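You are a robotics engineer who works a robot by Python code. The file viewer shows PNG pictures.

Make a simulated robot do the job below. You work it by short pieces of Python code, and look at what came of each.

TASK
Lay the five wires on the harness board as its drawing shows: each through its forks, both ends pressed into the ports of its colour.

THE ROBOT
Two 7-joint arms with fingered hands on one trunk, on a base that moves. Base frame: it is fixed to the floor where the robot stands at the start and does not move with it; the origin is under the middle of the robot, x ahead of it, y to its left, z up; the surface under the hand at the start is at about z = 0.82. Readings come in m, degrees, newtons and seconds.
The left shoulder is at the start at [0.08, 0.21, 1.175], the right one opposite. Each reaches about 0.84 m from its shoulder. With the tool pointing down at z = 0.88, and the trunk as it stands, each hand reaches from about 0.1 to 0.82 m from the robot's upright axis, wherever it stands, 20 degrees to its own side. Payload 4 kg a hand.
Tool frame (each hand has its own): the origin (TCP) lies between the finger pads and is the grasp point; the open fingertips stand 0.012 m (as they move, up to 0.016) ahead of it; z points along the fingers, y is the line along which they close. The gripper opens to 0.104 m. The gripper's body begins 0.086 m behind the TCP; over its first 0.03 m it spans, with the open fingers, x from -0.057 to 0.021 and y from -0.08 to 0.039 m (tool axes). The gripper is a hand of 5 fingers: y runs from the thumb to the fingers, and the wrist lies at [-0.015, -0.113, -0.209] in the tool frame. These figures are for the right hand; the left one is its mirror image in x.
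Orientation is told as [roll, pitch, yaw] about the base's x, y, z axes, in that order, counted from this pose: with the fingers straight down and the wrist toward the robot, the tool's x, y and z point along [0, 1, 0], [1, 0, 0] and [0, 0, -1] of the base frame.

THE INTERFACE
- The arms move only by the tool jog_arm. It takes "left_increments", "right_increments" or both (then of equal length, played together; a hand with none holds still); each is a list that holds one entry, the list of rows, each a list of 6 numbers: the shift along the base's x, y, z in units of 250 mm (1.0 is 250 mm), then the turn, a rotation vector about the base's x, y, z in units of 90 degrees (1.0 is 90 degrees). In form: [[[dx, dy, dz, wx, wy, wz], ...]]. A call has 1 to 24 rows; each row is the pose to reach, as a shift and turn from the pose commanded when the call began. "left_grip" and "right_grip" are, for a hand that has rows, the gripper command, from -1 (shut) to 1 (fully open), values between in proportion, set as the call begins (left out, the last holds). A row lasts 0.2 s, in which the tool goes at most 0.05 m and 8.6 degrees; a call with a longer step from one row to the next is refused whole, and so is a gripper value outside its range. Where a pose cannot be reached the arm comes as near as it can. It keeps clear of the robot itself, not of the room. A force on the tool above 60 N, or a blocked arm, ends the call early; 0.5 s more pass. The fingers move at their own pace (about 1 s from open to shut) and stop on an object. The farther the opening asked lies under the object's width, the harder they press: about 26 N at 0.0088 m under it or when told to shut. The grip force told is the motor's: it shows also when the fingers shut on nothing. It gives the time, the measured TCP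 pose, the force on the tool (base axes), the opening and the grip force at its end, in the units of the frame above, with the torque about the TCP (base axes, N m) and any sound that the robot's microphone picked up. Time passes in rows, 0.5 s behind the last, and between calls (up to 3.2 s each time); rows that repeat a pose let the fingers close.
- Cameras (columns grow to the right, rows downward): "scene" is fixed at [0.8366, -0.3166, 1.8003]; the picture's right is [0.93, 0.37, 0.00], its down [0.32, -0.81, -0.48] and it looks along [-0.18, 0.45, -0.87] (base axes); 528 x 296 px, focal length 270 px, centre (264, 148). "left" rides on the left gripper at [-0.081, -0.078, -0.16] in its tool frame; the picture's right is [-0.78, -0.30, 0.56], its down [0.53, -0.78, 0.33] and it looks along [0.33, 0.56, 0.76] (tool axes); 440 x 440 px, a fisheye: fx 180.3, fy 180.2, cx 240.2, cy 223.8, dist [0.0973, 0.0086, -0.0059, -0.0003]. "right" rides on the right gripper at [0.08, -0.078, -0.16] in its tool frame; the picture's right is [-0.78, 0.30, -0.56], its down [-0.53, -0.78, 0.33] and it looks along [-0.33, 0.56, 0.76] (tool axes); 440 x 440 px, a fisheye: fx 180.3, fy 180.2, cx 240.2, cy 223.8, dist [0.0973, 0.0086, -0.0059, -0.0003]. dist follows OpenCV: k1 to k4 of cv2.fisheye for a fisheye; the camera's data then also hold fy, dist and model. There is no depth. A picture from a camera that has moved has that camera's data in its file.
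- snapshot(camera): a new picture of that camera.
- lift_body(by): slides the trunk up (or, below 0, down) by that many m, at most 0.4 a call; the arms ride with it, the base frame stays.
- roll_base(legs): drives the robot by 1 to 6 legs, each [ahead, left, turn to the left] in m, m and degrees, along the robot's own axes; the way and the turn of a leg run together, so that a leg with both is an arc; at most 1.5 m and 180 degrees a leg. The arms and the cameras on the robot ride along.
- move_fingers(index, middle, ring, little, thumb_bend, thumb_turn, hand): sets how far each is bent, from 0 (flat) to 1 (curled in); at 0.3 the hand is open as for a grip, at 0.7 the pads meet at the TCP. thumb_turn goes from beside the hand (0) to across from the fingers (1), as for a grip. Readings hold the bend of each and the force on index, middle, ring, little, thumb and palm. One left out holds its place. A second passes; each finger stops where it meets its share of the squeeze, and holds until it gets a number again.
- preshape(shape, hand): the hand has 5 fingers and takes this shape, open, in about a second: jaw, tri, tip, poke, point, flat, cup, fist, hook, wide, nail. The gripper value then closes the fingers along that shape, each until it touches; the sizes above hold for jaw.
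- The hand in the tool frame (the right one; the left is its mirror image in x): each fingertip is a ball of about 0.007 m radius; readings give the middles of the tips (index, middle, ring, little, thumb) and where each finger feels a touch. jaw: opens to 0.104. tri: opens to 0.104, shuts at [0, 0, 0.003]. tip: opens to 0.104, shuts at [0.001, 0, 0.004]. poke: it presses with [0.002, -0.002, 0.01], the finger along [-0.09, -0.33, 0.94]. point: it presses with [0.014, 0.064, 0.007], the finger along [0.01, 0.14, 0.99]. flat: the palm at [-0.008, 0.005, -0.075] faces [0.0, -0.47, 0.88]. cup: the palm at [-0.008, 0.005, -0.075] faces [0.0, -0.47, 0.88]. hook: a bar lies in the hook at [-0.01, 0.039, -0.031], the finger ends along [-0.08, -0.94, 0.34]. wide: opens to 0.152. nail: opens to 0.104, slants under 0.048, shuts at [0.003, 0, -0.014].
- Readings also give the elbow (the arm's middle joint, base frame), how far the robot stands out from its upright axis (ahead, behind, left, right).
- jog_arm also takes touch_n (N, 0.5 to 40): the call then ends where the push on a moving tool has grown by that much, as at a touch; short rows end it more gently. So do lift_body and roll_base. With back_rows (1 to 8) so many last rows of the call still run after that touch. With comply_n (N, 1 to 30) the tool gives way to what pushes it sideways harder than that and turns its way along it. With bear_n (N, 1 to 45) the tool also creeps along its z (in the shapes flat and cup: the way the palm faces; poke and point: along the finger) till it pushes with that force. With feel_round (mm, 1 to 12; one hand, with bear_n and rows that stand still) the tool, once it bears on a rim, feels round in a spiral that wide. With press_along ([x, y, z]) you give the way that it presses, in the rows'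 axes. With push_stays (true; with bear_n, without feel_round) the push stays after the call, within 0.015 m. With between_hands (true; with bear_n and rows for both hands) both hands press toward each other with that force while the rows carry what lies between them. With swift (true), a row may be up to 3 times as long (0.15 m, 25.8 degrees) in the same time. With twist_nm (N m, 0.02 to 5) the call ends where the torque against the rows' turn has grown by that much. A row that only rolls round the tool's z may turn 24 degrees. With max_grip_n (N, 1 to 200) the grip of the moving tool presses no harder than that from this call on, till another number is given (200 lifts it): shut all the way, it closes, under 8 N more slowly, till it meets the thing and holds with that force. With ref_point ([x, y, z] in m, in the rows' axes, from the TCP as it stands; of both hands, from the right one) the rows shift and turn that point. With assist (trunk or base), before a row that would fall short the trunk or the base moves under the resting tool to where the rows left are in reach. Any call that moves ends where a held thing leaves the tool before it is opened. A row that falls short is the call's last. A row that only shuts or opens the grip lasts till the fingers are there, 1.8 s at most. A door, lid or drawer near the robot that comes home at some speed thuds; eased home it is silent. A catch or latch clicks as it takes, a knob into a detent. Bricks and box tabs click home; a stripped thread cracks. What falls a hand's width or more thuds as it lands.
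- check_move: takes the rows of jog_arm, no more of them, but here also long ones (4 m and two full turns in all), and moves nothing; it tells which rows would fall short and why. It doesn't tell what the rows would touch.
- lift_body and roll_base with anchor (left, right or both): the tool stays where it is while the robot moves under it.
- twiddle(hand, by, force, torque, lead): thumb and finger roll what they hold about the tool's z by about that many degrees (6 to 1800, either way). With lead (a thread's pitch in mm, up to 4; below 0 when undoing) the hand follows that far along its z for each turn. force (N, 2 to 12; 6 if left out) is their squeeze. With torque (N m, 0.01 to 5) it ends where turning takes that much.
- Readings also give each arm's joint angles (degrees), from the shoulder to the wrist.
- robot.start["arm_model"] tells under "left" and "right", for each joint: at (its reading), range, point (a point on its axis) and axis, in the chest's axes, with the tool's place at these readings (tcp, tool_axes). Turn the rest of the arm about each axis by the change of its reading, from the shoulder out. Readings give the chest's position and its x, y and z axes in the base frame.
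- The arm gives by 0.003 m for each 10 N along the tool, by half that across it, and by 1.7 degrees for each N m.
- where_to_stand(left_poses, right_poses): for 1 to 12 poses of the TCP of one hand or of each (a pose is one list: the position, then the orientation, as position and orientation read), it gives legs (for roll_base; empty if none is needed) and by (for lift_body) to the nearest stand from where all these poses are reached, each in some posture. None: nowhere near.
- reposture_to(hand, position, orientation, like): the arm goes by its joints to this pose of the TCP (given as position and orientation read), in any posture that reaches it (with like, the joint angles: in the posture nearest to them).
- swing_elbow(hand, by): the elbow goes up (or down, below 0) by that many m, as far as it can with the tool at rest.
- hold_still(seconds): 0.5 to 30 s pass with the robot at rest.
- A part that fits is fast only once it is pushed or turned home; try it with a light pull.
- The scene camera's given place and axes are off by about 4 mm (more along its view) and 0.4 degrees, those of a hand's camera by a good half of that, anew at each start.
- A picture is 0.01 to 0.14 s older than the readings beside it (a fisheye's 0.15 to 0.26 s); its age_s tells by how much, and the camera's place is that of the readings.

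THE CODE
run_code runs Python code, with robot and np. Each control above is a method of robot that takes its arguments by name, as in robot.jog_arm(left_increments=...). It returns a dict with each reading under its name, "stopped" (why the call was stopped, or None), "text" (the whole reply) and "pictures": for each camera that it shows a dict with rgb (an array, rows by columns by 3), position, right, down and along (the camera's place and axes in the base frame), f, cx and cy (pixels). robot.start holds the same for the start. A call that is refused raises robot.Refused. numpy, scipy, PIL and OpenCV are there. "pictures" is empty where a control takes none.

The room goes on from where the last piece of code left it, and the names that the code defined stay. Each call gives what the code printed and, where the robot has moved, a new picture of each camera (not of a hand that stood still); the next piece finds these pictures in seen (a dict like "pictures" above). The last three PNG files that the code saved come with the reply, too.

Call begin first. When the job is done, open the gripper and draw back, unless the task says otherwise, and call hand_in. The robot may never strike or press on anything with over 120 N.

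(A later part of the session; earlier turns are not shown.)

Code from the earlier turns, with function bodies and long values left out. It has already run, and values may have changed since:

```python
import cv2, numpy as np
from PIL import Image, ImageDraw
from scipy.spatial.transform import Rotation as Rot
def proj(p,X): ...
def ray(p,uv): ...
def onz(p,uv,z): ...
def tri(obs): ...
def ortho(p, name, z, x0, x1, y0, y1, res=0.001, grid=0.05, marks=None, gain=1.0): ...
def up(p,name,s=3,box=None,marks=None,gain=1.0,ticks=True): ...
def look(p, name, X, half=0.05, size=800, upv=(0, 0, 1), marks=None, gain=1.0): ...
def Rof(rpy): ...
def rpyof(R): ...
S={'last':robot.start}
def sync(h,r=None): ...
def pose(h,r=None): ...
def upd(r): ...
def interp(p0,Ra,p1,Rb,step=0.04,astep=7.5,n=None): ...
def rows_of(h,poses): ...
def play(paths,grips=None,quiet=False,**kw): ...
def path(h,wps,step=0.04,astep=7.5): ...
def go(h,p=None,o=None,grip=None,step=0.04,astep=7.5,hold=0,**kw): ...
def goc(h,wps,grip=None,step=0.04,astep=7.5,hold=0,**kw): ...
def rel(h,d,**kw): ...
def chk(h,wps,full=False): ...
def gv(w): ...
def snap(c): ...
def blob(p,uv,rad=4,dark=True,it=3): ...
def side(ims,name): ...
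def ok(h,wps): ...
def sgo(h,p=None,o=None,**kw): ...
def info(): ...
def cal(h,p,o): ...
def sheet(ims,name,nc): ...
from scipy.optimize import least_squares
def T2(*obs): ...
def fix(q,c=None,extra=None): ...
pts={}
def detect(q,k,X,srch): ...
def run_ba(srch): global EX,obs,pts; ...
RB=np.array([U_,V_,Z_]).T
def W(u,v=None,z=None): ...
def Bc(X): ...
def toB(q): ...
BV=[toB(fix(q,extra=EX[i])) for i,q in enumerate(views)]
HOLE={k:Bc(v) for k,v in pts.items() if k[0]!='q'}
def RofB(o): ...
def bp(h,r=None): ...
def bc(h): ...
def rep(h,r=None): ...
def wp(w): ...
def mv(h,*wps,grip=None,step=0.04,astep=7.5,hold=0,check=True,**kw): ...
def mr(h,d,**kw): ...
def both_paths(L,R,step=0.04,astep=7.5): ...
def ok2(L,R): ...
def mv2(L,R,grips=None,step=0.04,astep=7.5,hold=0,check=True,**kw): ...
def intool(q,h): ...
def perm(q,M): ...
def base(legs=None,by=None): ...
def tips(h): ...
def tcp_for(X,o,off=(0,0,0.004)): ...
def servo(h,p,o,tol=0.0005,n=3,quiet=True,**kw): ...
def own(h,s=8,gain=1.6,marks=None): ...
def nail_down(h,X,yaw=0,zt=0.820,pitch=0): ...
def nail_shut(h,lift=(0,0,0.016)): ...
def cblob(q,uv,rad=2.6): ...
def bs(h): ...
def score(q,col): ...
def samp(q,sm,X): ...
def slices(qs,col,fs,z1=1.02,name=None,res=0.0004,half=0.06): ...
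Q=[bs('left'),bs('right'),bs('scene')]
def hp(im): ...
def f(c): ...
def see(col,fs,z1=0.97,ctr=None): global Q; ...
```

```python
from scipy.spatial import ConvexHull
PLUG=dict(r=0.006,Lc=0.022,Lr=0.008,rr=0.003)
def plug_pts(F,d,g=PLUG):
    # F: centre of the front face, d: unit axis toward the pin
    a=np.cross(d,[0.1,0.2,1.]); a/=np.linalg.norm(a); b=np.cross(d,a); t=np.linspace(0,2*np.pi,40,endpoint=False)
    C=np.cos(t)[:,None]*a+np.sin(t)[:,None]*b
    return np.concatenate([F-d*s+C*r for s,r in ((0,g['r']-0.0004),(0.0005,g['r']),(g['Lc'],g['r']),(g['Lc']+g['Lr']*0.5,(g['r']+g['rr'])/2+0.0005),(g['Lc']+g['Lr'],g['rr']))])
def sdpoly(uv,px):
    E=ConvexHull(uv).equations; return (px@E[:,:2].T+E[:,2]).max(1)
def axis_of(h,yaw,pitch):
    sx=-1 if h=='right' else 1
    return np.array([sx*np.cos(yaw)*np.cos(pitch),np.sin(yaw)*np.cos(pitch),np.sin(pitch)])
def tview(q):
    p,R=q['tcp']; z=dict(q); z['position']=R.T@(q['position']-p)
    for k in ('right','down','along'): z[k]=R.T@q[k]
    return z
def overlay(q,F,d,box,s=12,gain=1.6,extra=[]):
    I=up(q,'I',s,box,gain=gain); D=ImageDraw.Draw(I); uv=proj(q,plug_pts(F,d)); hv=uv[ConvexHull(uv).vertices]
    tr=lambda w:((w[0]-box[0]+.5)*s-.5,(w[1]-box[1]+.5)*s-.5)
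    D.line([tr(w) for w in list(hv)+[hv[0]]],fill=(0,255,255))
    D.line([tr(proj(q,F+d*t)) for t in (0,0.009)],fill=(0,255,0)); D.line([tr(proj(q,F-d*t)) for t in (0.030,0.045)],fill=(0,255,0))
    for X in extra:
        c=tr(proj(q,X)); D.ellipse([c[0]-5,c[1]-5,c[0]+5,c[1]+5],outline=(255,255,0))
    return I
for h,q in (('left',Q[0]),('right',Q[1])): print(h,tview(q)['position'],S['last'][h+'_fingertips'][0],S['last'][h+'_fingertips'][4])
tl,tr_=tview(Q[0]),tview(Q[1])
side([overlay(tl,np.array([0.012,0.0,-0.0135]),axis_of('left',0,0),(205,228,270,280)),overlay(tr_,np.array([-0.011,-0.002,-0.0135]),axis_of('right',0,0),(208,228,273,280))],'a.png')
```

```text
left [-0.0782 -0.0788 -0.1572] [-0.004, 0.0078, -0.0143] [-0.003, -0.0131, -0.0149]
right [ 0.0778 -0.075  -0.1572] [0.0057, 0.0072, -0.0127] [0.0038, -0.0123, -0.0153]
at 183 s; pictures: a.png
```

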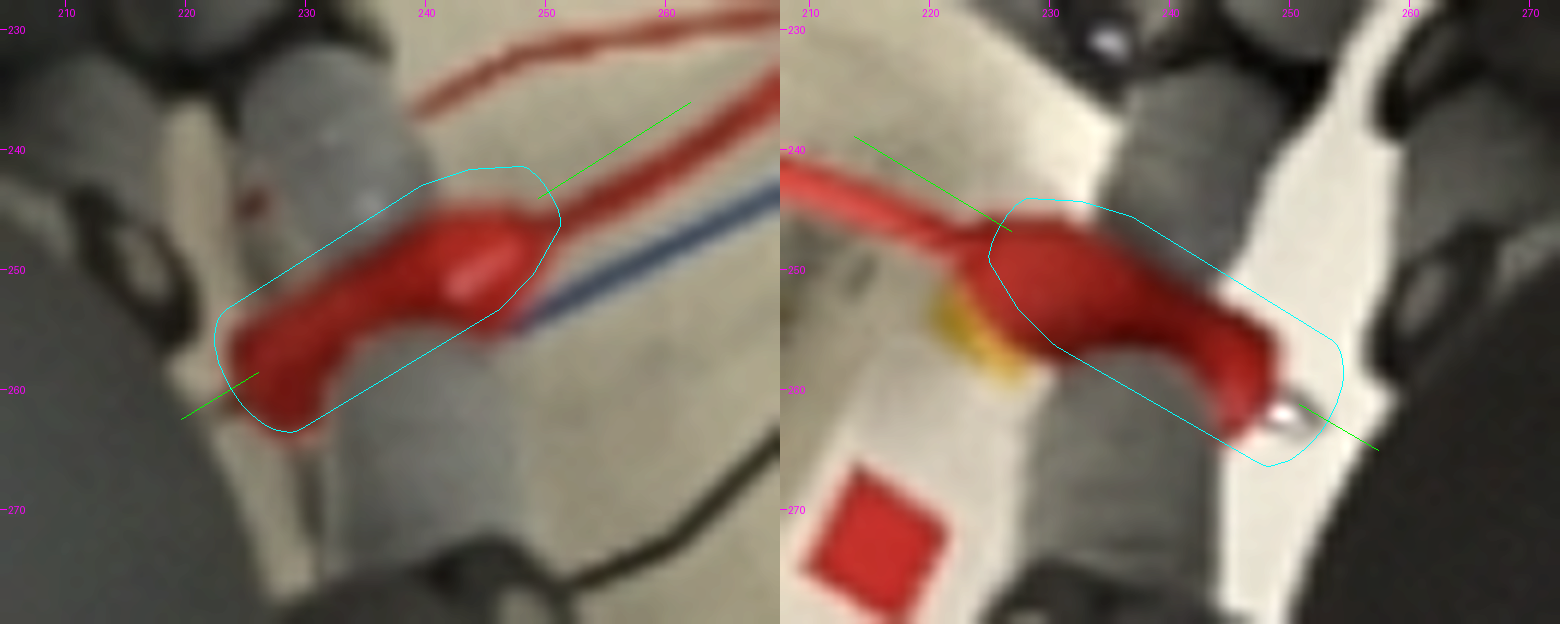

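```python
from scipy.ndimage import map_coordinates
def iscol(c,col):
    R,G,B=c[...,0],c[...,1],c[...,2]
    if col=='r': return (R>1.55*G)&(R>1.55*B)
    if col=='g': return (G>1.3*R)&(G>1.02*B)
    if col=='b': return (B>1.35*R)
    if col=='y': return (R>1.7*B)&(G>1.4*B)&(G>0.6*R)
    if col=='k': return (c.max(-1)<KTH[0])
KTH=[42]
def edges(q,F,d,col,g,rng=2.5,occ=None):
    uv=proj(q,plug_pts(F,d,g)); hv=uv[ConvexHull(uv).vertices]; hv=np.r_[hv,hv[:1]]
    L=np.r_[0,np.cumsum(np.hypot(*np.diff(hv,axis=0).T))]; s=np.arange(0,L[-1],0.7)
    at=lambda s:np.c_[np.interp(s%L[-1],L,hv[:,0]),np.interp(s%L[-1],L,hv[:,1])]
    Pn=at(s); T=at(s+0.8)-at(s-0.8); T/=np.linalg.norm(T,axis=1)[:,None]; N=np.c_[T[:,1],-T[:,0]]
    N*=np.sign(((Pn-hv.mean(0))*N).sum(1))[:,None]
    t=np.arange(-rng-2,rng+2.01,0.25); X=Pn[:,None]+t[None,:,None]*N[:,None]
    im=q['rgb'].astype(float); C=np.stack([map_coordinates(im[...,k],[X[...,1],X[...,0]],order=1) for k in range(3)],-1)
    out=[]
    for i in range(len(s)):
        if occ is not None and occ(Pn[i]): continue
        m=iscol(C[i],col); k=np.where(m[:-1]&~m[1:]&(np.abs(t[:-1])<=rng))[0]
        if len(k)==0: continue
        j=k[np.abs(t[k]).argmin()]
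        for _ in range(2):
            a,b=max(j-6,0),min(j+7,len(t)-1); ci,co=C[i,a],C[i,b]; dv=ci-co
            if dv@dv<15**2: j=None; break
            al=(C[i,a:b+1]-co)@dv/(dv@dv); tt=t[a]+np.trapezoid(np.clip(al,0,1),t[a:b+1]); j=int(round((tt-t[0])/0.25))
        if j is None or iscol(co,col) or not iscol(ci,col): continue
        out.append(Pn[i]+tt*N[i])
    return np.array(out).reshape(-1,2)
def dirB(az,el): return np.array([np.cos(az)*np.cos(el),np.sin(az)*np.cos(el),np.sin(el)])
def fit_table(qs,col,F,az,geom=False,z=None,zs=0.0005,els=0.02):
    z=z or ZAX; x=np.r_[F[0],F[1],z,np.radians(az),0.]; keys=list(PLUG)
    if geom: x=np.r_[x,[PLUG[k] for k in keys]]
    G=lambda x:dict(zip(keys,x[5:])) if geom else PLUG
    for rng in (4,3,2,1.5):
        E=[edges(q,x[:3],dirB(*x[3:5]),col,G(x),rng) for q in qs]
        def f(x): return np.r_[np.concatenate([sdpoly(proj(q,plug_pts(x[:3],dirB(*x[3:5]),G(x))),e)/0.25 for q,e in zip(qs,E) if len(e)]),(x[2]-z)/zs*3,x[4]/els*3]
        s=least_squares(f,x,loss='cauchy',x_scale=np.r_[[1e-3]*3,.05,.05,[1e-3]*(len(x)-5)]); x=s.x
    print('  n',[len(e) for e in E],'rms',round(float(np.median(np.abs(s.fun)))*0.25,2),'F',x[:3],'az,el',np.round(np.degrees(x[3:5]),1),G(x) if geom else '')
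    return x[:3],dirB(*x[3:5]),E
ZAX=0.8258
Fb,db,E=fit_table([BV[25],BV[26]],'b',[0.466,-0.248],185,geom=True,zs=0.003)
F2,d2,E=fit_table([BV[8],BV[2],BV[3]],'r',[0.876,0.570],90,geom=True,zs=0.003)
F3,d3,E=fit_table([BV[8],BV[2],BV[13],BV[11]],'g',[0.959,0.318],90,geom=True,zs=0.003)
F4,d4,E=fit_table([BV[13],BV[11]],'r',[0.876,0.053],-90,geom=True,zs=0.003)
def boxat(q,X,w=22,h=18):
    u,v=np.round(proj(q,X)).astype(int); return (max(u-w,0),max(v-h,0),u+w,v+h)
side([overlay(BV[26],Fb,db,boxat(BV[26],Fb-db*0.01)),overlay(BV[8],F3,d3,boxat(BV[8],F3-d3*0.01)),overlay(BV[13],F4,d4,boxat(BV[13],F4-d4*0.01))],'a.png')
```

```text
n [62, 64] rms 0.12 F [ 0.4715 -0.2533  0.8175] az,el [185.  -0.] {'r': np.float64(0.0059994151024915805), 'Lc': np.float64(0.020804831135399042), 'Lr': np.float64(0.009403575513216415), 'rr': np.float64(0.002354480424262084)}
  n [50, 45, 43] rms 0.09 F [0.8779 0.571  0.8237] az,el [90.2  0. ] {'r': np.float64(0.005990064476916597), 'Lc': np.float64(0.021268396551937872), 'Lr': np.float64(0.008494199126805263), 'rr': np.float64(0.001806593258894236)}
  n [61, 60, 58, 59] rms 0.22 F [0.9596 0.3186 0.8252] az,el [87.2  0.1] {'r': np.float64(0.006432327238677077), 'Lc': np.float64(0.022073512518085116), 'Lr': np.float64(0.0128799595440629), 'rr': np.float64(-0.0005274387856098348)}
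  n [55, 43] rms 0.12 F [0.8751 0.0548 0.8263] az,el [-88.6  -0.1] {'r': np.float64(0.0062880787312382), 'Lc': np.float64(0.020720712231617058), 'Lr': np.float64(0.007885918221782218), 'rr': np.float64(0.0018754848590880888)}
at 183 s; pictures: a.png
```

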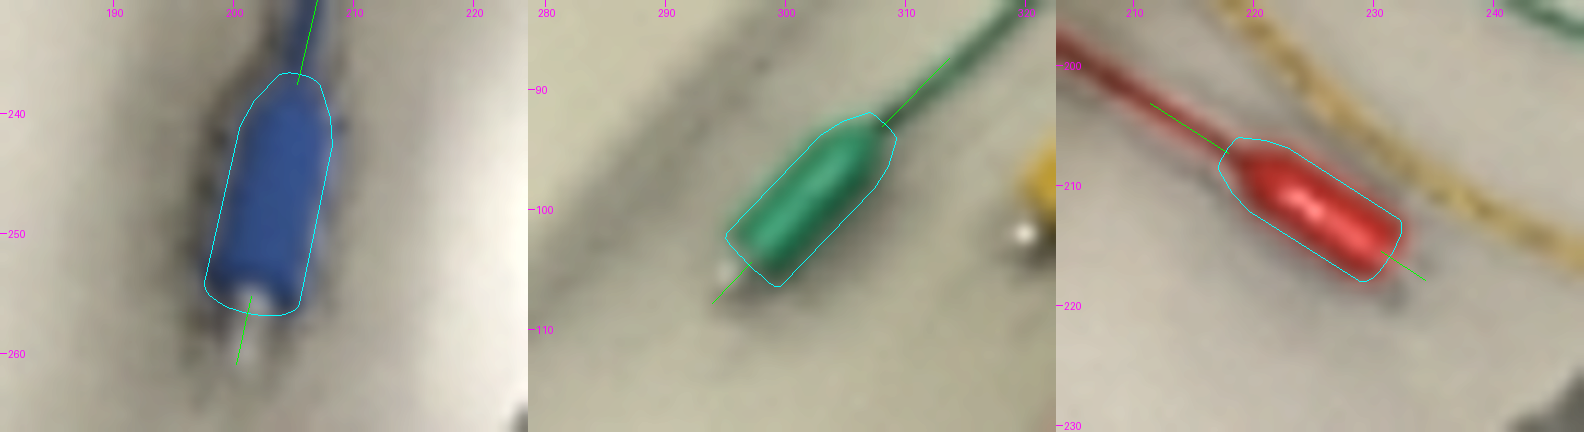

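```python
PLUG.update(r=0.006,Lc=0.021,Lr=0.0085,rr=0.002)
HELD={}
def fit_held(h,col,q=None,z0=-0.0135,p0=0.,ps=0.02,x0=None,draw=True,qo=None):
    q=q or bs(h); t=tview(q); ft=np.array(S['last'][h+'_fingertips']); th_=ft[4]
    c=proj(t,th_); c2=proj(t,th_+np.array([0,-0.02,-0.008]))
    def occ(p):
        w=np.clip((p-c)@(c2-c)/((c2-c)@(c2-c)),0,1); return np.linalg.norm(p-c-w*(c2-c))<9.0
    gx=(ft[0][0]+ft[4][0])/2; gy=(ft[0][1]+ft[4][1])/2
    def FD(x):
        d=axis_of(h,x[3],x[4]); return np.array([gx,x[0],x[1]])+d*x[2],d
    best=None
    for s0 in ((0.011,0.015,0.018) if x0 is None else (x0[2],)):
        x=np.array([gy,z0,s0,0,p0]) if x0 is None else np.array(x0)
        for rng in (4,3,2,1.5):
            E=edges(t,*FD(x),col,PLUG,rng,occ); Eo=[edges(o_,*FD(x),col,PLUG,rng) for o_ in (qo or [])]
            if len(E)<8: break
            def f(x):
                Pp=plug_pts(*FD(x))
                return np.r_[sdpoly(proj(t,Pp),E)/0.25,np.concatenate([np.zeros(0)]+[sdpoly(proj(o_,Pp),e)/0.25 for o_,e in zip(qo or [],Eo) if len(e)]),(x[1]-z0)/0.001*(1 if qo else 3),(x[4]-p0)/ps*(1 if qo else 3)]
            s=least_squares(f,x,loss='cauchy',x_scale=[1e-3,1e-3,1e-3,.05,.05]); x=s.x
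        else:
            sc_=(np.abs(s.fun)<1.5).sum()
            if best is None or sc_>best[0]: best=(sc_,x,E,len(s.fun))
    sc_,x,E,n=best; F,d=FD(x); HELD[h]=dict(F=F,d=d,x=x,t=t)
    print(h,'inl',sc_,'/',n,'grip y,z',x[:2],'fingers y',round(gy,4),'front',round(x[2],4),'yaw,pitch',np.round(np.degrees(x[3:5]),1),'pin tip',F+d*0.009)
    if draw: return overlay(t,F,d,(205,228,270,280) if h=='left' else (208,228,273,280))
side([fit_held('left','r',Q[0]),fit_held('right','r',Q[1])],'a.png')
fit_held('left','r',Q[0],ps=1.0,draw=False);fit_held('right','r',Q[1],ps=1.0,draw=False)
```

```text
left inl 64 / 79 grip y,z [-0.0021 -0.0135] fingers y -0.0027 front 0.0152 yaw,pitch [3.9 4.7] pin tip [ 0.0206 -0.0005 -0.0115]
right inl 73 / 77 grip y,z [-0.0005 -0.0061] fingers y -0.0026 front 0.0142 yaw,pitch [2.7 0.1] pin tip [-0.0184  0.0006 -0.0061]
left inl 66 / 79 grip y,z [-0.0021 -0.0135] fingers y -0.0027 front 0.0152 yaw,pitch [4.1 5. ] pin tip [ 0.0205 -0.0004 -0.0114]
right inl 73 / 76 grip y,z [-0.0018 -0.0088] fingers y -0.0026 front 0.0128 yaw,pitch [4.9 5.3] pin tip [-0.0169  0.     -0.0068]
at 183 s; pictures: a.png
```

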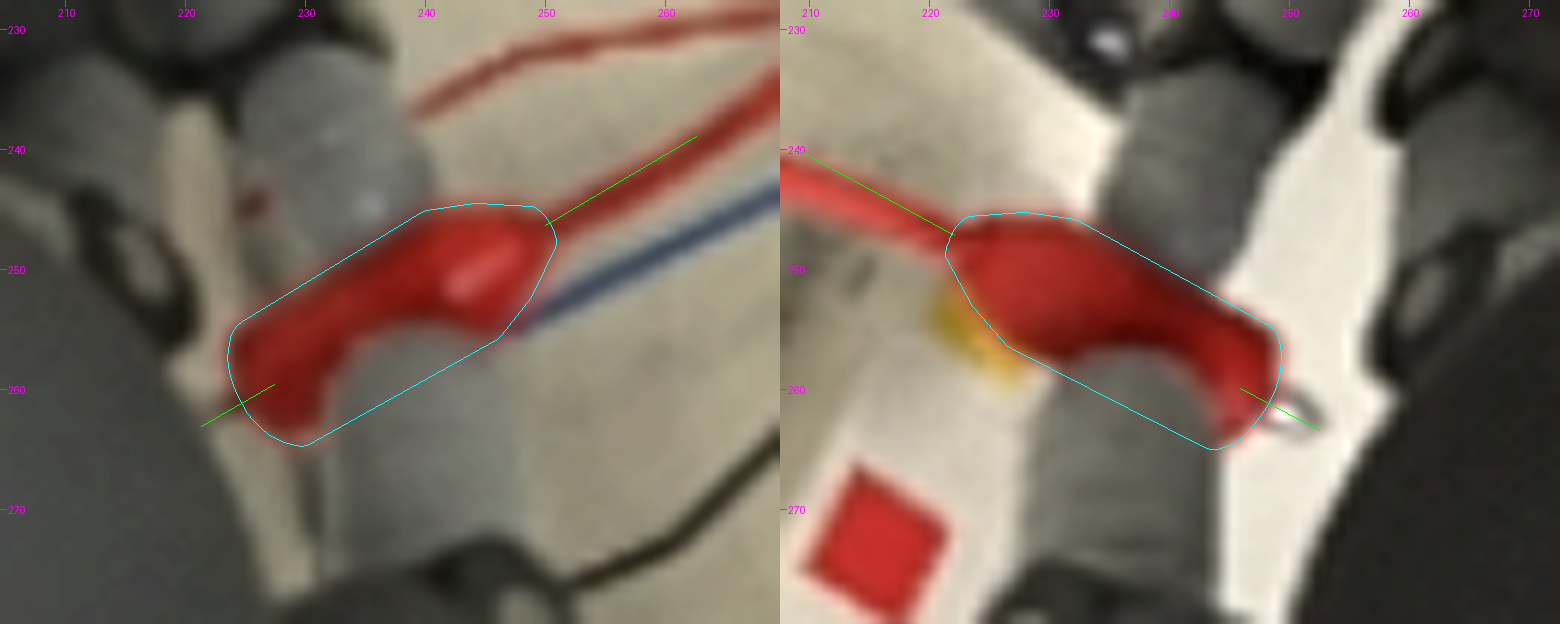

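```python
def cauchy(r): return np.sign(r)*np.sqrt(np.log1p(r*r))
Z0={'left':-0.0133,'right':-0.0125}
def fit_held(h,col,q=None,z0=None,p0=0.,ps=0.02,x0=None,draw=True,qo=None,zs=0.0003,extra=[],verb=True):
    z0=Z0[h] if z0 is None else z0
    q=q or bs(h); t=tview(q); ft=np.array(S['last'][h+'_fingertips']); th_=ft[4]
    c=proj(t,th_); c2=proj(t,th_+np.array([0,-0.02,-0.008]))
    def occ(p):
        w=np.clip((p-c)@(c2-c)/((c2-c)@(c2-c)),0,1); return np.linalg.norm(p-c-w*(c2-c))<9.0
    gx=0.0035*(1 if h=='right' else -1); gy=(ft[0][1]+ft[4][1])/2
    def FD(x):
        d=axis_of(h,x[3],x[4]); return np.array([gx,x[0],x[1]])+d*x[2],d
    best=None
    for s0 in ((0.009,0.012,0.015,0.018) if x0 is None else (x0[2],)):
        x=np.array([gy,z0,s0,0,p0]) if x0 is None else np.array(x0)
        for rng in (4,3,2,1.5):
            E=edges(t,*FD(x),col,PLUG,rng,occ); Eo=[edges(o_,*FD(x),col,PLUG,rng) for o_ in (qo or [])]
            if len(E)<8: break
            def f(x):
                Pp=plug_pts(*FD(x))
                return np.r_[cauchy(np.r_[sdpoly(proj(t,Pp),E),np.concatenate([np.zeros(0)]+[sdpoly(proj(o_,Pp),e) for o_,e in zip(qo or [],Eo) if len(e)])]/0.3)*0.5,(x[1]-z0)/zs,(x[4]-p0)/ps]
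            s=least_squares(f,x,x_scale=[1e-3,1e-3,1e-3,.05,.05]); x=s.x
        else:
            sc_=(np.abs(s.fun)<0.5).sum()
            if best is None or sc_>best[0]: best=(sc_,x,E,len(s.fun))
    sc_,x,E,n=best; F,d=FD(x); HELD[h]=dict(F=F,d=d,x=x,t=t,q=q)
    if verb: print(h,'inl',sc_,'/',n,'grip y,z',x[:2],'fingers y',round(gy,4),'front',round(x[2],4),'yaw,pitch',np.round(np.degrees(x[3:5]),1),'pin tip',F+d*0.009)
    p,R=q['tcp']
    if draw: return overlay(t,F,d,(205,228,270,280) if h=='left' else (208,228,273,280),extra=[R.T@(np.asarray(X)-p) for X in extra])
AX={'M':np.array([0,1.,0]),'L':np.array([0,-1.,0]),'S':np.array([0,-1.,0]),'H':np.array([1.,0,0])}
def aim(h,port,gap,spin=0,off=(0,0,0)):
    # hand pose that puts the pin tip 'gap' in front of the hole, on its axis
    a=AX[port[0]]; H_=HELD[h]
    R=Rof([0,0,0]) if port[0]!='H' else Rof([0,0,90 if h=='right' else -90])
    w=R@H_['d']; ax=np.cross(w,a); n=np.linalg.norm(ax)
    R=Rot.from_rotvec(ax/(n+1e-12)*np.arctan2(n,w@a)).as_matrix()@R
    R=Rot.from_rotvec(a*np.radians(spin)).as_matrix()@R
    return (HOLE[port]-a*gap+np.asarray(off)-R@(H_['F']+H_['d']*0.009),R)
def pin(h):
    p,R=bp(h); H_=HELD[h]; return p+R@(H_['F']+H_['d']*0.009)
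fit_held('left','r',Q[0],draw=False);fit_held('right','r',Q[1],draw=False)
pl,Rl=aim('left','Mr',0.010); pr,Rr=aim('right','Lr',0.010); print(pl,rpyof(Rl),pr,rpyof(Rr))
mv2([(pl+[0,0,0.012],Rl),(pl+[0,0,0.006],Rl),(pl,Rl)],[(pr+[0,0,0.04],Rr),(pr+[0,0,0.012],Rr),(pr,Rr)],step=0.008,hold=3)
side([fit_held('left','r',extra=[HOLE['Mr']]),fit_held('right','r',extra=[HOLE['Lr']])],'c.png')
print(pin('left')-HOLE['Mr'],pin('right')-HOLE['Lr'])
see('r',[1,2,3])
```

```text
left inl 59 / 82 grip y,z [-0.002  -0.0132] fingers y -0.0027 front 0.0153 yaw,pitch [1.7 0.6] pin tip [ 0.0207 -0.0013 -0.013 ]
right inl 52 / 81 grip y,z [-0.0036 -0.0124] fingers y -0.0026 front 0.0095 yaw,pitch [1.1 0.5] pin tip [-0.015  -0.0032 -0.0122]
[0.6101 0.506  0.841 ] [ 0.6042 -0.0092  1.7353] [0.6466 0.0914 0.8428] [-0.471  -0.0045 -1.1054]
L t 186.1 p [0.6096 0.5042 0.8396] o [ 0.4 -0.2  1.7] F [ 0.1 -0.2  0.5] open 0.0056 g 9.9 ff [9.3, 0.1, 9.3] stop None 
R t 186.1 p [0.6478 0.092  0.8424] o [-0.6 -0.3 -1. ] F [ 0.6 -0.8 -0.2] open 0.0039 g 10.0 ff [10.2, 0.0, 10.2] stop None 
left inl 63 / 73 grip y,z [-0.002  -0.0133] fingers y -0.0028 front 0.0167 yaw,pitch [1.4 0.1] pin tip [ 0.0222 -0.0013 -0.0133]
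right inl 63 / 80 grip y,z [-0.0039 -0.0124] fingers y -0.0026 front 0.0108 yaw,pitch [1.8 0.4] pin tip [-0.0163 -0.0033 -0.0123]
[-0.0006 -0.0104 -0.0012] [ 0.0011  0.0093 -0.0003]
at 186 s; pictures: scene, right, left, c.png, a.png, b.png
```

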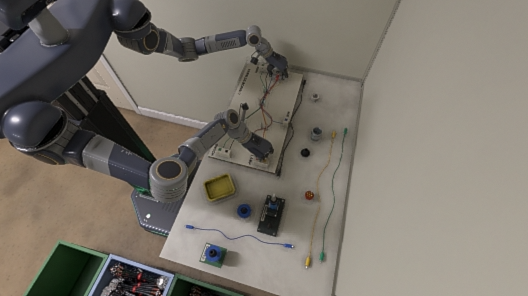

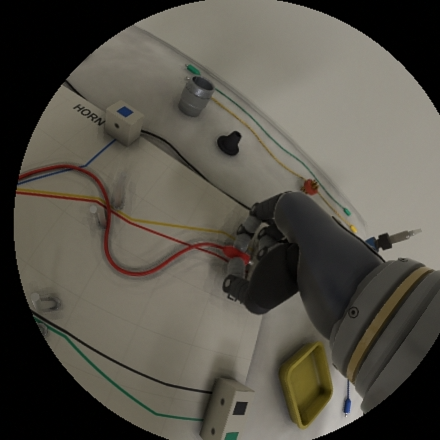

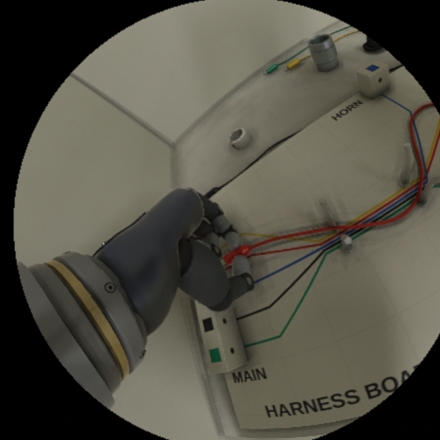

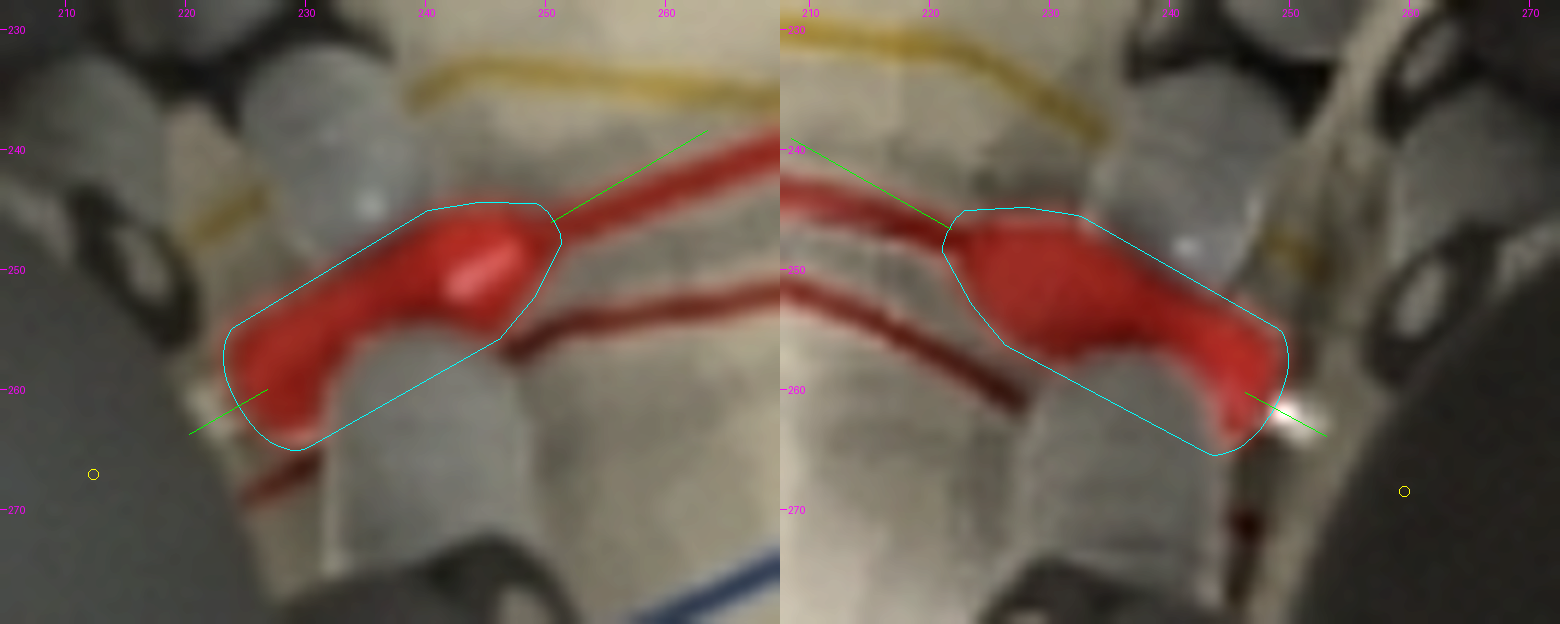

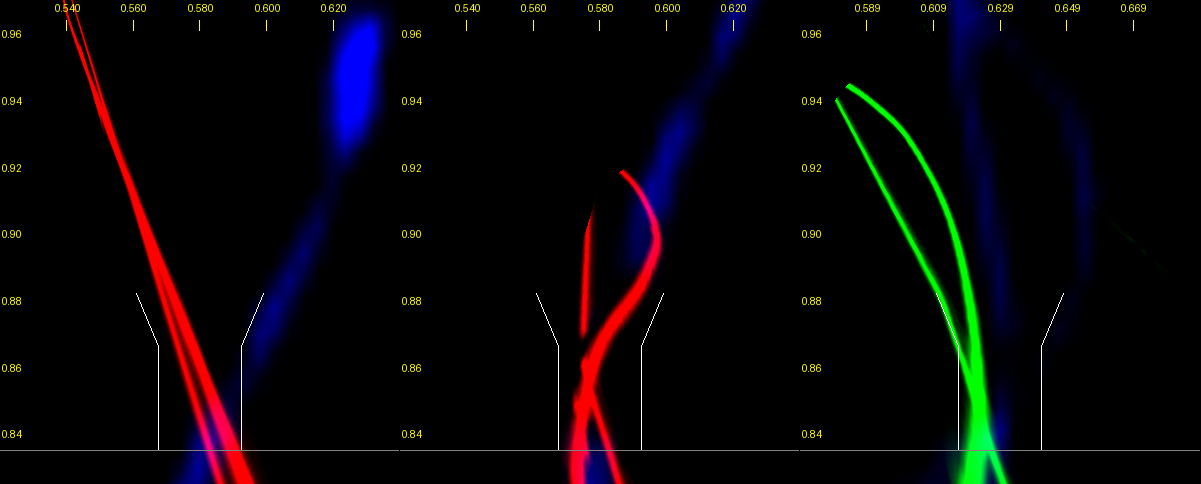

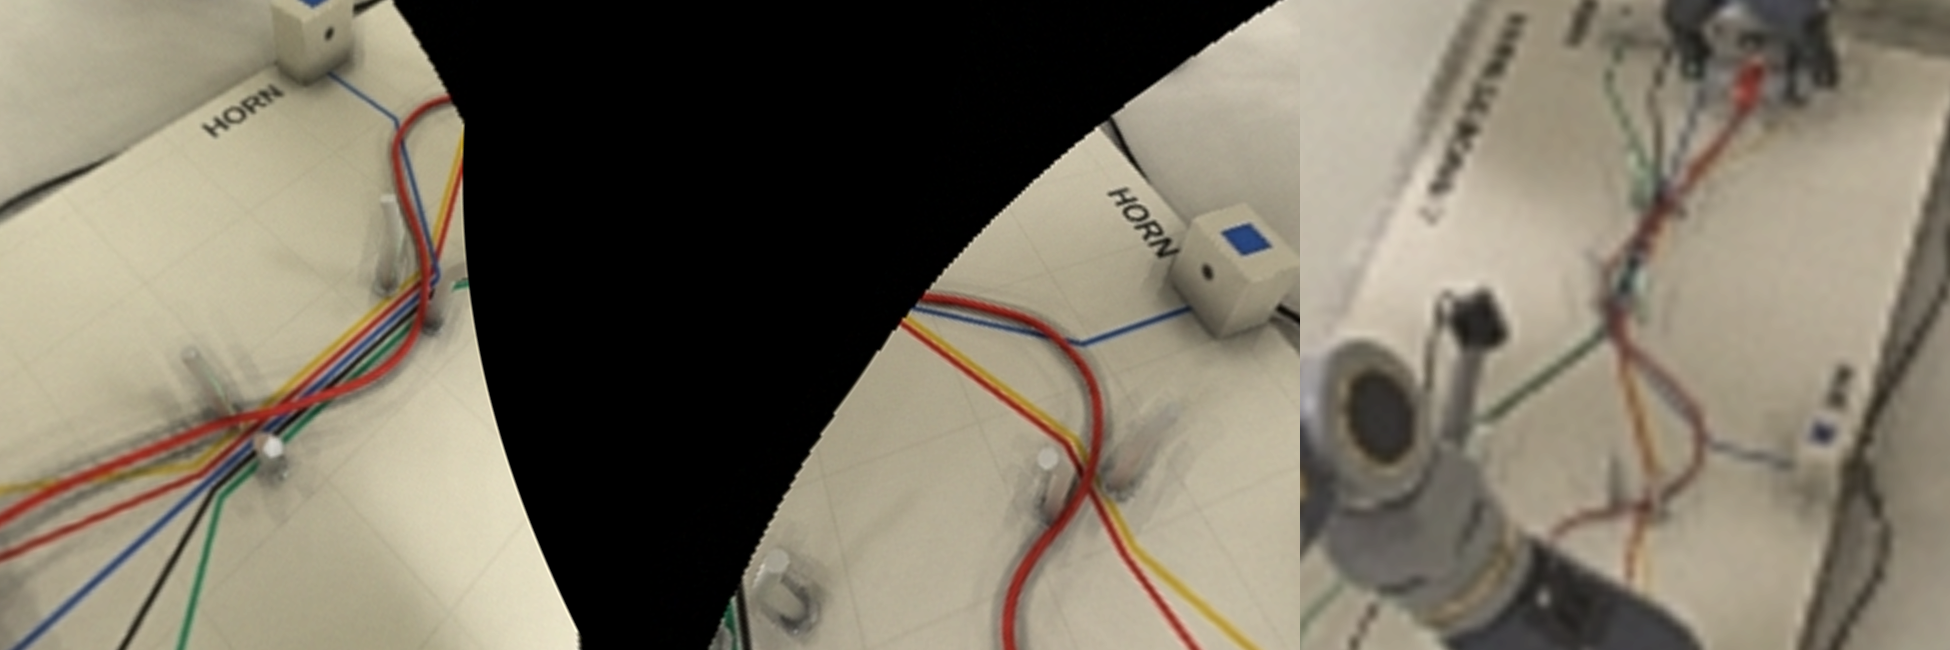

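```python
PB={k:Bc(v) for k,v in pts.items()}
def toW(q):
    z=dict(q)
    for k in ('position','right','down','along'): z[k]=RB@np.asarray(q[k])
    return z
SKIP=set()
def relocal(q,verb=True):
    qw=toW(q); ob=[(k,detect(qw,k,pts[k],0.003)) for k in pts if k not in SKIP]; ob=[(k,u) for k,u in ob if u is not None]
    p,R=q['tcp']
    def moved(x):
        Rx=Rot.from_rotvec(x[3:]).as_matrix(); z=dict(q); z['position']=p+x[:3]+Rx@(q['position']-p)
        for k in ('right','down','along'): z[k]=Rx@q[k]
        z['tcp']=(p+x[:3],Rx@R); return z
    def f(x):
        z=moved(x); return np.r_[cauchy(np.concatenate([np.zeros(0)]+[proj(z,PB[k])-u for k,u in ob])/0.25)*2,x[:3]/0.0006,x[3:]/0.0012]
    s=least_squares(f,np.zeros(6),x_scale=1e-3); z=moved(s.x)
    if verb: print('  reloc',s.x,{k:np.round(proj(z,PB[k])-u,1).tolist() for k,u in ob})
    return z
def pinq(h):
    H_=HELD[h]; p,R=H_['q']['tcp']; return p+R@(H_['F']+H_['d']*0.009)
for h,port in (('left','Mr'),('right','Lr')):
    q=relocal(bs(h)); fit_held(h,'r',q,draw=False); print(pinq(h)-HOLE[port])
```

```text
reloc [-0.     -0.0014  0.0001 -0.0008 -0.0005 -0.0008] {'Mg': [0.0, -0.1], 'Mk': [0.1, 0.1], 'H': [0.0, -0.0], 'qMg': [-0.1, -0.1], 'qMk': [-0.0, 0.1], 'qH': [0.0, -0.0]}
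left inl 63 / 74 grip y,z [-0.002  -0.0133] fingers y -0.0028 front 0.0167 yaw,pitch [1.2 0.1] pin tip [ 0.0222 -0.0014 -0.0133]
[-0.0007 -0.0117 -0.0011]
  reloc [ 0.0007  0.0004  0.0008  0.0004 -0.0002  0.0016] {'H': [-0.1, -0.1], 'Sk': [0.0, 0.0], 'Sg': [0.0, -0.1], 'qH': [-0.0, -0.0], 'qSk': [-0.0, 0.1]}
right inl 63 / 79 grip y,z [-0.0039 -0.0124] fingers y -0.0026 front 0.0108 yaw,pitch [2.2 0.4] pin tip [-0.0163 -0.0032 -0.0123]
[0.002  0.0096 0.0005]
at 186 s; pictures: none, as the robot has not moved
```

```python
def status(h,col,port,draw=True,**kw):
    q=relocal(bs(h),verb=False); I=fit_held(h,col,q,draw=draw,extra=[HOLE[port]],**kw); e=pinq(h)-HOLE[port]; print('   pin-hole',e); return e,I
mr('right',[-0.0026,-0.0065,0.0008],step=0.003,hold=2)
e,I=status('right','r','Lr'); I.save('a.png')
```

```text
R t 187.2 p [0.645  0.0842 0.8429] o [-0.6 -0.3 -1. ] F [ 0.4 -0.3 -0.2] open 0.0039 g 10.3 ff [10.2, 0.0, 10.1] stop None 
right inl 46 / 69 grip y,z [-0.0032 -0.0125] fingers y -0.0026 front 0.009 yaw,pitch [3.7 0.2] pin tip [-0.0144 -0.0021 -0.0124]
   pin-hole [-0.0004  0.0035  0.0005]
at 187 s; pictures: scene, right, a.png
```

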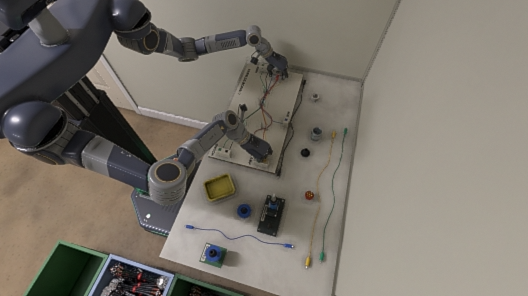

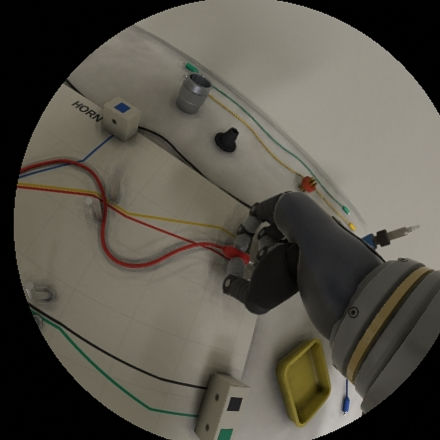

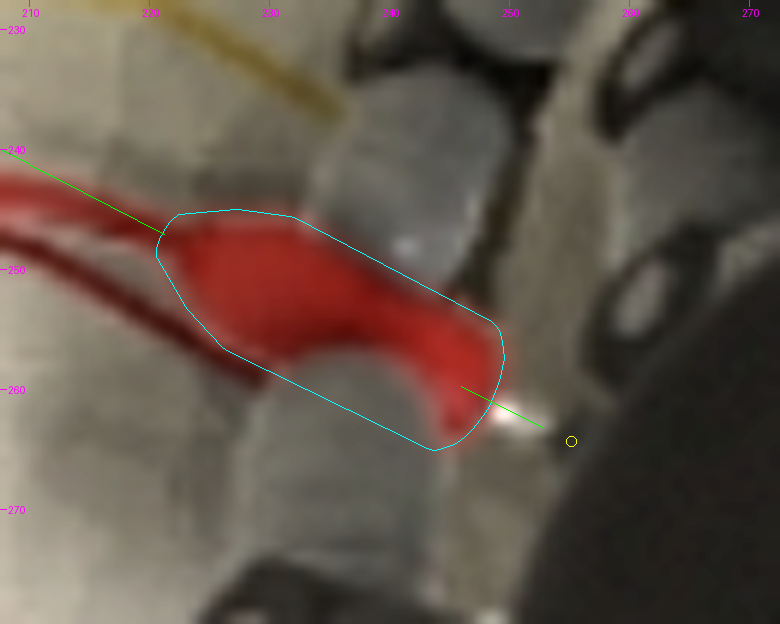

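```python
def push(h,port,dist,touch,step=0.001,**kw):
    r=mr(h,AX[port[0]]*dist,step=step,touch_n=touch,check=False,**kw)
    ex=[l for l in r['text'].split('\n') if 'sound' in l or 'click' in l]
    if ex: print(ex)
    return r
r=push('right','Lr',0.011,3)
e,I=status('right','r','Lr'); I.save('a.png'); print(S['last']['right_torque'],S['last']['right_finger forces'])
```

```text
R t 189.2 p [0.6441 0.0802 0.8442] o [-0.7 -0.3 -1. ] F [0.8 2.3 0.6] open 0.0039 g 9.7 ff [10.4, 0.4, 10.2] stop stopped in row 7 (right hand): the force on the tool changed by as much as was asked; the commanded pose now lies on the row's line, as far along as the tool got 
right inl 52 / 69 grip y,z [-0.0029 -0.0125] fingers y -0.0026 front 0.0089 yaw,pitch [1.4 0.2] pin tip [-0.0144 -0.0024 -0.0124]
   pin-hole [-0.0018 -0.0007  0.0019]
[-0.05, -0.02, 0.0] [10.4, 0.4, 0.0, 0.1, 10.2, 0.0]
at 189 s; pictures: scene, right, a.png
```

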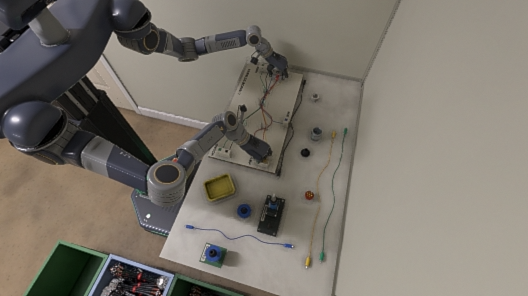

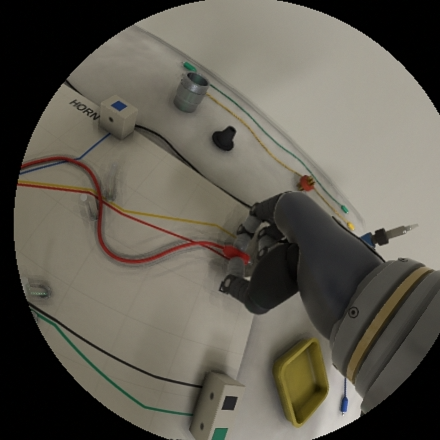

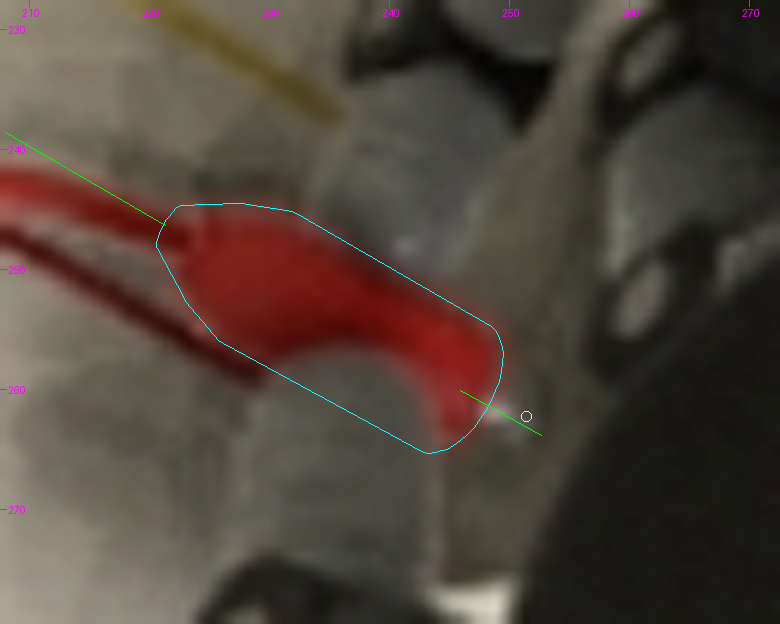

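```python
mv('right',None,grip=-1,hold=2,max_grip_n=16)
for i in range(5):
    r=mr('right',AX['L']*0.0012,hold=2,check=False)
    print('    ',r['right_torque'],[l for l in r['text'].split('\n') if 'sound' in l or 'click' in l])
    if np.linalg.norm(r['right_contact_force'])>10: break
e,I=status('right','r','Lr'); I.save('a.png')
```

```text
R t 189.8 p [0.646  0.0809 0.8439] o [-0.8 -0.4 -0.9] F [1.9 2.7 0.8] open 0.0038 g 16.0 ff [16.4, 1.0, 14.6] stop None 
R t 190.5 p [0.646  0.0809 0.8439] o [-0.8 -0.4 -0.9] F [1.7 2.  0.1] open 0.0038 g 15.5 ff [16.4, 1.1, 14.5] stop None 
     [-0.04, -0.01, 0.04] []
R t 191.2 p [0.6454 0.0801 0.8436] o [-0.6 -0.4 -0.8] F [2.6 4.8 1. ] open 0.0038 g 16.1 ff [16.7, 1.5, 14.4] stop None 
     [-0.08, 0.01, 0.07] []
R t 191.9 p [0.6452 0.0799 0.8438] o [-0.6 -0.4 -0.8] F [3.5 6.6 1. ] open 0.0038 g 16.3 ff [17.1, 0.9, 14.3] stop None 
     [-0.1, 0.04, 0.07] []
R t 192.6 p [0.6458 0.0795 0.843 ] o [-0.6 -0.4 -0.8] F [3.5 7.  0.7] open 0.0041 g 16.2 ff [19.0, 1.2, 15.3] stop None 
     [-0.08, -0.04, 0.07] []
R t 193.3 p [0.6456 0.079  0.8431] o [-0.6 -0.4 -0.8] F [3.  7.3 1. ] open 0.004 g 16.1 ff [18.4, 0.8, 15.1] stop None 
     [-0.07, 0.01, 0.06] []
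right inl 62 / 74 grip y,z [-0.0029 -0.0125] fingers y -0.002 front 0.014 yaw,pitch [-1.8  0.1] pin tip [-0.0194 -0.0036 -0.0125]
   pin-hole [-0.     -0.0051  0.0002]
at 193 s; pictures: scene, a.png
```

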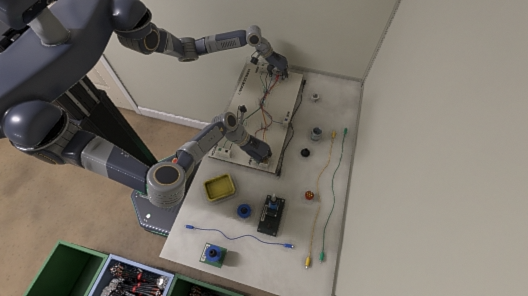

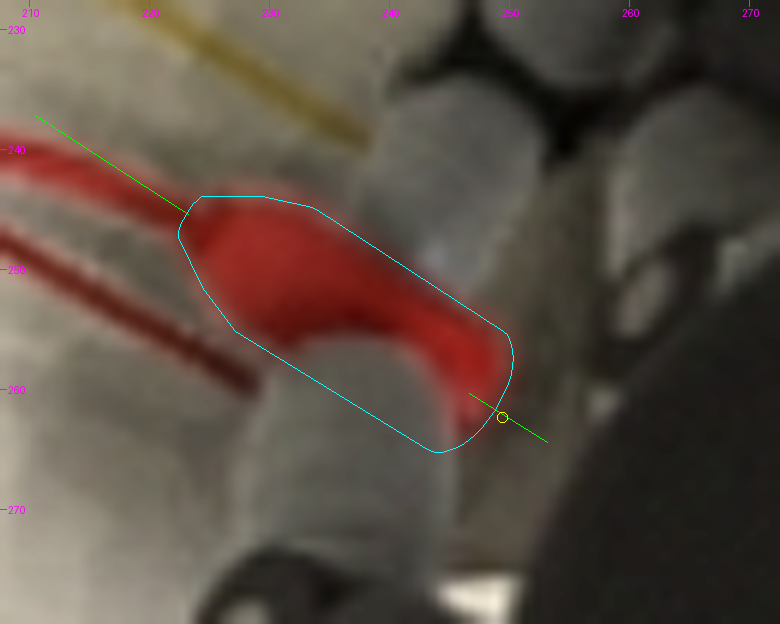

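```python
def stepf(h,d,hold=3):
    r=mr(h,d,hold=hold,check=False)
    ex=[l for l in r['text'].split('\n') if 'sound' in l or 'click' in l or 'heard' in l]
    print('     T',np.round(Bc(r[h+'_torque']),2),'cmd',bc(h)[0],ex, 'ff',r[h+'_finger forces']); return r
r=stepf('right',[0.0015,0,0.0003]); print(r['text'][900:])
for i in range(4):
    r=stepf('right',[0,-0.0015,0])
    if np.linalg.norm(r['right_contact_force'])>12: break
e,I=status('right','r','Lr'); I.save('a.png')
```

```text
R t 194.2 p [0.6466 0.0783 0.8437] o [-0.5 -0.3 -0.9] F [0.4 7.4 0.9] open 0.004 g 15.7 ff [16.8, 0.7, 15.6] stop None 
     T [-0.07  0.02 -0.02] cmd [0.6456 0.0742 0.8445] [] ff [16.8, 0.7, 0.0, 0.1, 15.6, 0.1]
grasp_force: 15.7
right_shape: nail
right_bend: [0.75, 1.0, 1.0, 1.0, 0.5, 1.0]
right_finger forces: [16.8, 0.7, 0.0, 0.1, 15.6, 0.1]
right_fingertips: [[0.0043, 0.008, -0.0135], [-0.0085, -0.0021, -0.0589], [-0.0247, -0.0034, -0.0664], [-0.0365, -0.005, -0.0708], [0.0041, -0.0119, -0.0143]]
right_touch: [[0.0032, 0.0043, -0.0129], [-0.0077, 0.0247, -0.0254], -, -, [0.0039, -0.0075, -0.0152]]
right_joint angles: [-0.7, 77.4, -106.8, 73.6, 42.0, -67.8, 92.7]
right_elbow: [0.5052, -0.1711, 1.1495]
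right joints allow a turn about the tool's z of: [80.0, -50.0]
trunk travel left (down, up): [-0.586, 0.254]
robot x, y, heading: [0.1108, 0.0153, 5.0]
stands out: [0.586, 0.27, 0.561, 0.289]
chest position: [0.1135, 0.0226, 1.2104]
chest axes: [[0.9963, 0.0861, -0.0027], [-0.0861, 0.9963, -0.0027], [0.0024, 0.0029, 1.0]]
R t 195.1 p [0.6466 0.0782 0.8437] o [-0.5 -0.3 -0.9] F [0.6 8.3 0.7] open 0.004 g 16.2 ff [16.9, 0.7, 15.5] stop None 
     T [-0.15  0.01 -0.03] cmd [0.6456 0.0727 0.8445] [] ff [16.9, 0.7, 0.1, 0.0, 15.5, 0.0]
R t 196.0 p [0.6455 0.0776 0.843 ] o [-0.5 -0.3 -0.8] F [ 2.4 10.8  0. ] open 0.0041 g 16.0 ff [18.2, 0.4, 15.6] stop None 
     T [-0.12  0.06  0.01] cmd [0.6456 0.0712 0.8445] [] ff [18.2, 0.4, 0.1, 0.1, 15.6, 0.1]
R t 196.9 p [0.6454 0.0771 0.8429] o [-0.4 -0.2 -0.6] F [ 2.4 12.3 -0.4] open 0.0043 g 16.3 ff [18.8, 0.4, 15.6] stop None 
     T [-0.14  0.01  0.02] cmd [0.6456 0.0697 0.8445] [] ff [18.8, 0.4, 0.0, 0.1, 15.6, 0.0]
right inl 54 / 76 grip y,z [-0.0024 -0.0125] fingers y -0.002 front 0.0109 yaw,pitch [-3.   0.2] pin tip [-0.0163 -0.0035 -0.0124]
   pin-hole [-0.0012 -0.0054  0.0011]
at 197 s; pictures: scene, a.png
```

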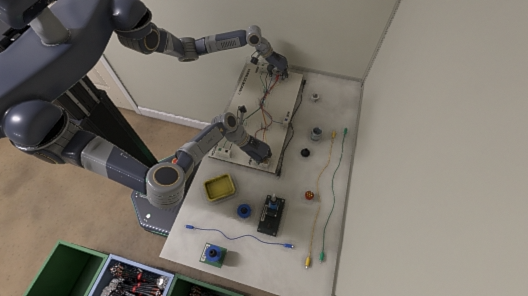

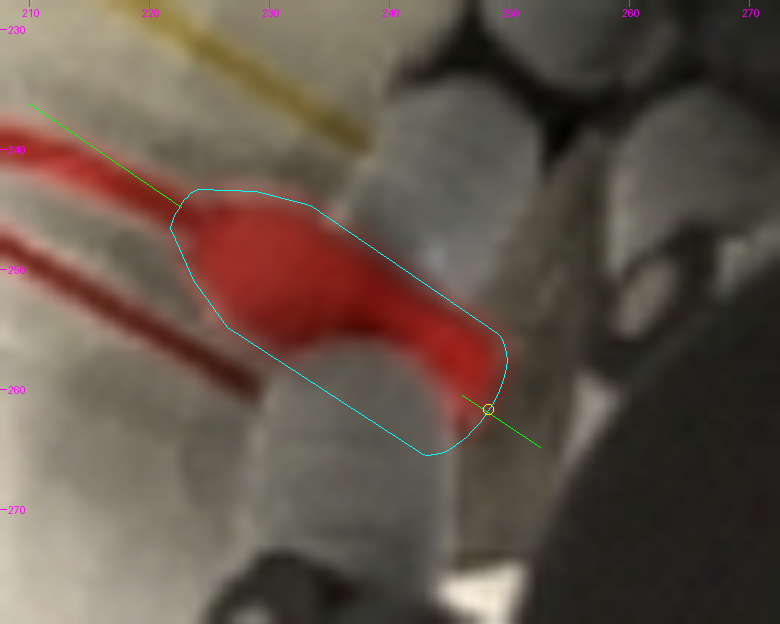

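```python
r=stepf('right',[0.001,0,0])
for i in range(4):
    r=stepf('right',[0,-0.0015,0])
    if np.linalg.norm(r['right_contact_force'])>16: break
e,I=status('right','r','Lr'); I.save('a.png'); print(r['right_touch'],r['right_fingertips'])
```

```text
R t 197.8 p [0.6471 0.0775 0.8443] o [-0.4 -0.2 -0.6] F [ 1.5 12.8  0.2] open 0.0043 g 15.8 ff [18.3, 0.5, 16.1] stop None 
     T [-0.21  0.01 -0.03] cmd [0.6466 0.0697 0.8445] [] ff [18.3, 0.5, 0.1, 0.0, 16.1, 0.0]
SHORT right 0.0088 0.5 clock: 198.8
left_position: [0.5612, 0.5591, 0.8397]
left_orientation: [0.3, 0.0, 6.9]
left_contact_force: [-0.5, -0.4, 0.5]
left_mean force: [0.12, 0.04, -0.17]
left_torque: [0.0, 0.02, -0.02]
left_opening: 0.0056
left_grasp_force: 10.6
left_shape: nail
left_bend: [0.75, 1.0, 1.0, 1.0, 0.5, 1.0]
le
R t 198.8 p [0.6471 0.077  0.8444] o [-0.3 -0.2 -0.7] F [ 0.5 14.1  0. ] open 0.0041 g 16.3 ff [17.8, 0.2, 16.1] stop None 
     T [-0.16  0.03  0.02] cmd [0.6471 0.077  0.8444] [] ff [17.8, 0.2, 0.0, 0.0, 16.1, 0.0]
R t 199.7 p [0.6456 0.074  0.8441] o [-0.3 -0.2 -0.8] F [-0.3 10.2  1. ] open 0.0038 g 16.3 ff [16.8, 0.9, 16.4] stop None 
     T [-0.15 -0.04 -0.01] cmd [0.6471 0.0755 0.8444] ['heard: snap'] ff [16.8, 0.9, 0.1, 0.1, 16.4, 0.0]
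R t 200.6 p [0.6454 0.0737 0.844 ] o [-0.3 -0.2 -0.7] F [ 0.5 13.4  0.2] open 0.0038 g 16.4 ff [17.5, 1.1, 15.7] stop None 
     T [-0.2   0.01 -0.07] cmd [0.6471 0.074  0.8444] [] ff [17.5, 1.1, 0.0, 0.1, 15.7, 0.1]
R t 201.5 p [0.6454 0.0735 0.844 ] o [-0.3 -0.2 -0.6] F [ 1.4 15.6 -0.6] open 0.0038 g 15.8 ff [17.8, 1.2, 15.5] stop None 
     T [-0.19 -0.03 -0.02] cmd [0.6471 0.0725 0.8444] [] ff [17.8, 1.2, 0.0, 0.1, 15.5, 0.0]
right inl 53 / 71 grip y,z [-0.0021 -0.0125] fingers y -0.0029 front 0.0115 yaw,pitch [-1.6  0.2] pin tip [-0.0169 -0.0027 -0.0124]
   pin-hole [-0.0013 -0.009   0.0018]
[[0.0032, 0.0041, -0.0132], [-0.0106, 0.024, -0.023], None, None, [0.0038, -0.0085, -0.0139]] [[0.0043, 0.008, -0.0135], [-0.0085, -0.0021, -0.0589], [-0.0247, -0.0034, -0.0664], [-0.0365, -0.005, -0.0708], [0.0041, -0.0138, -0.0157]]
at 202 s; pictures: scene, right, a.png
```

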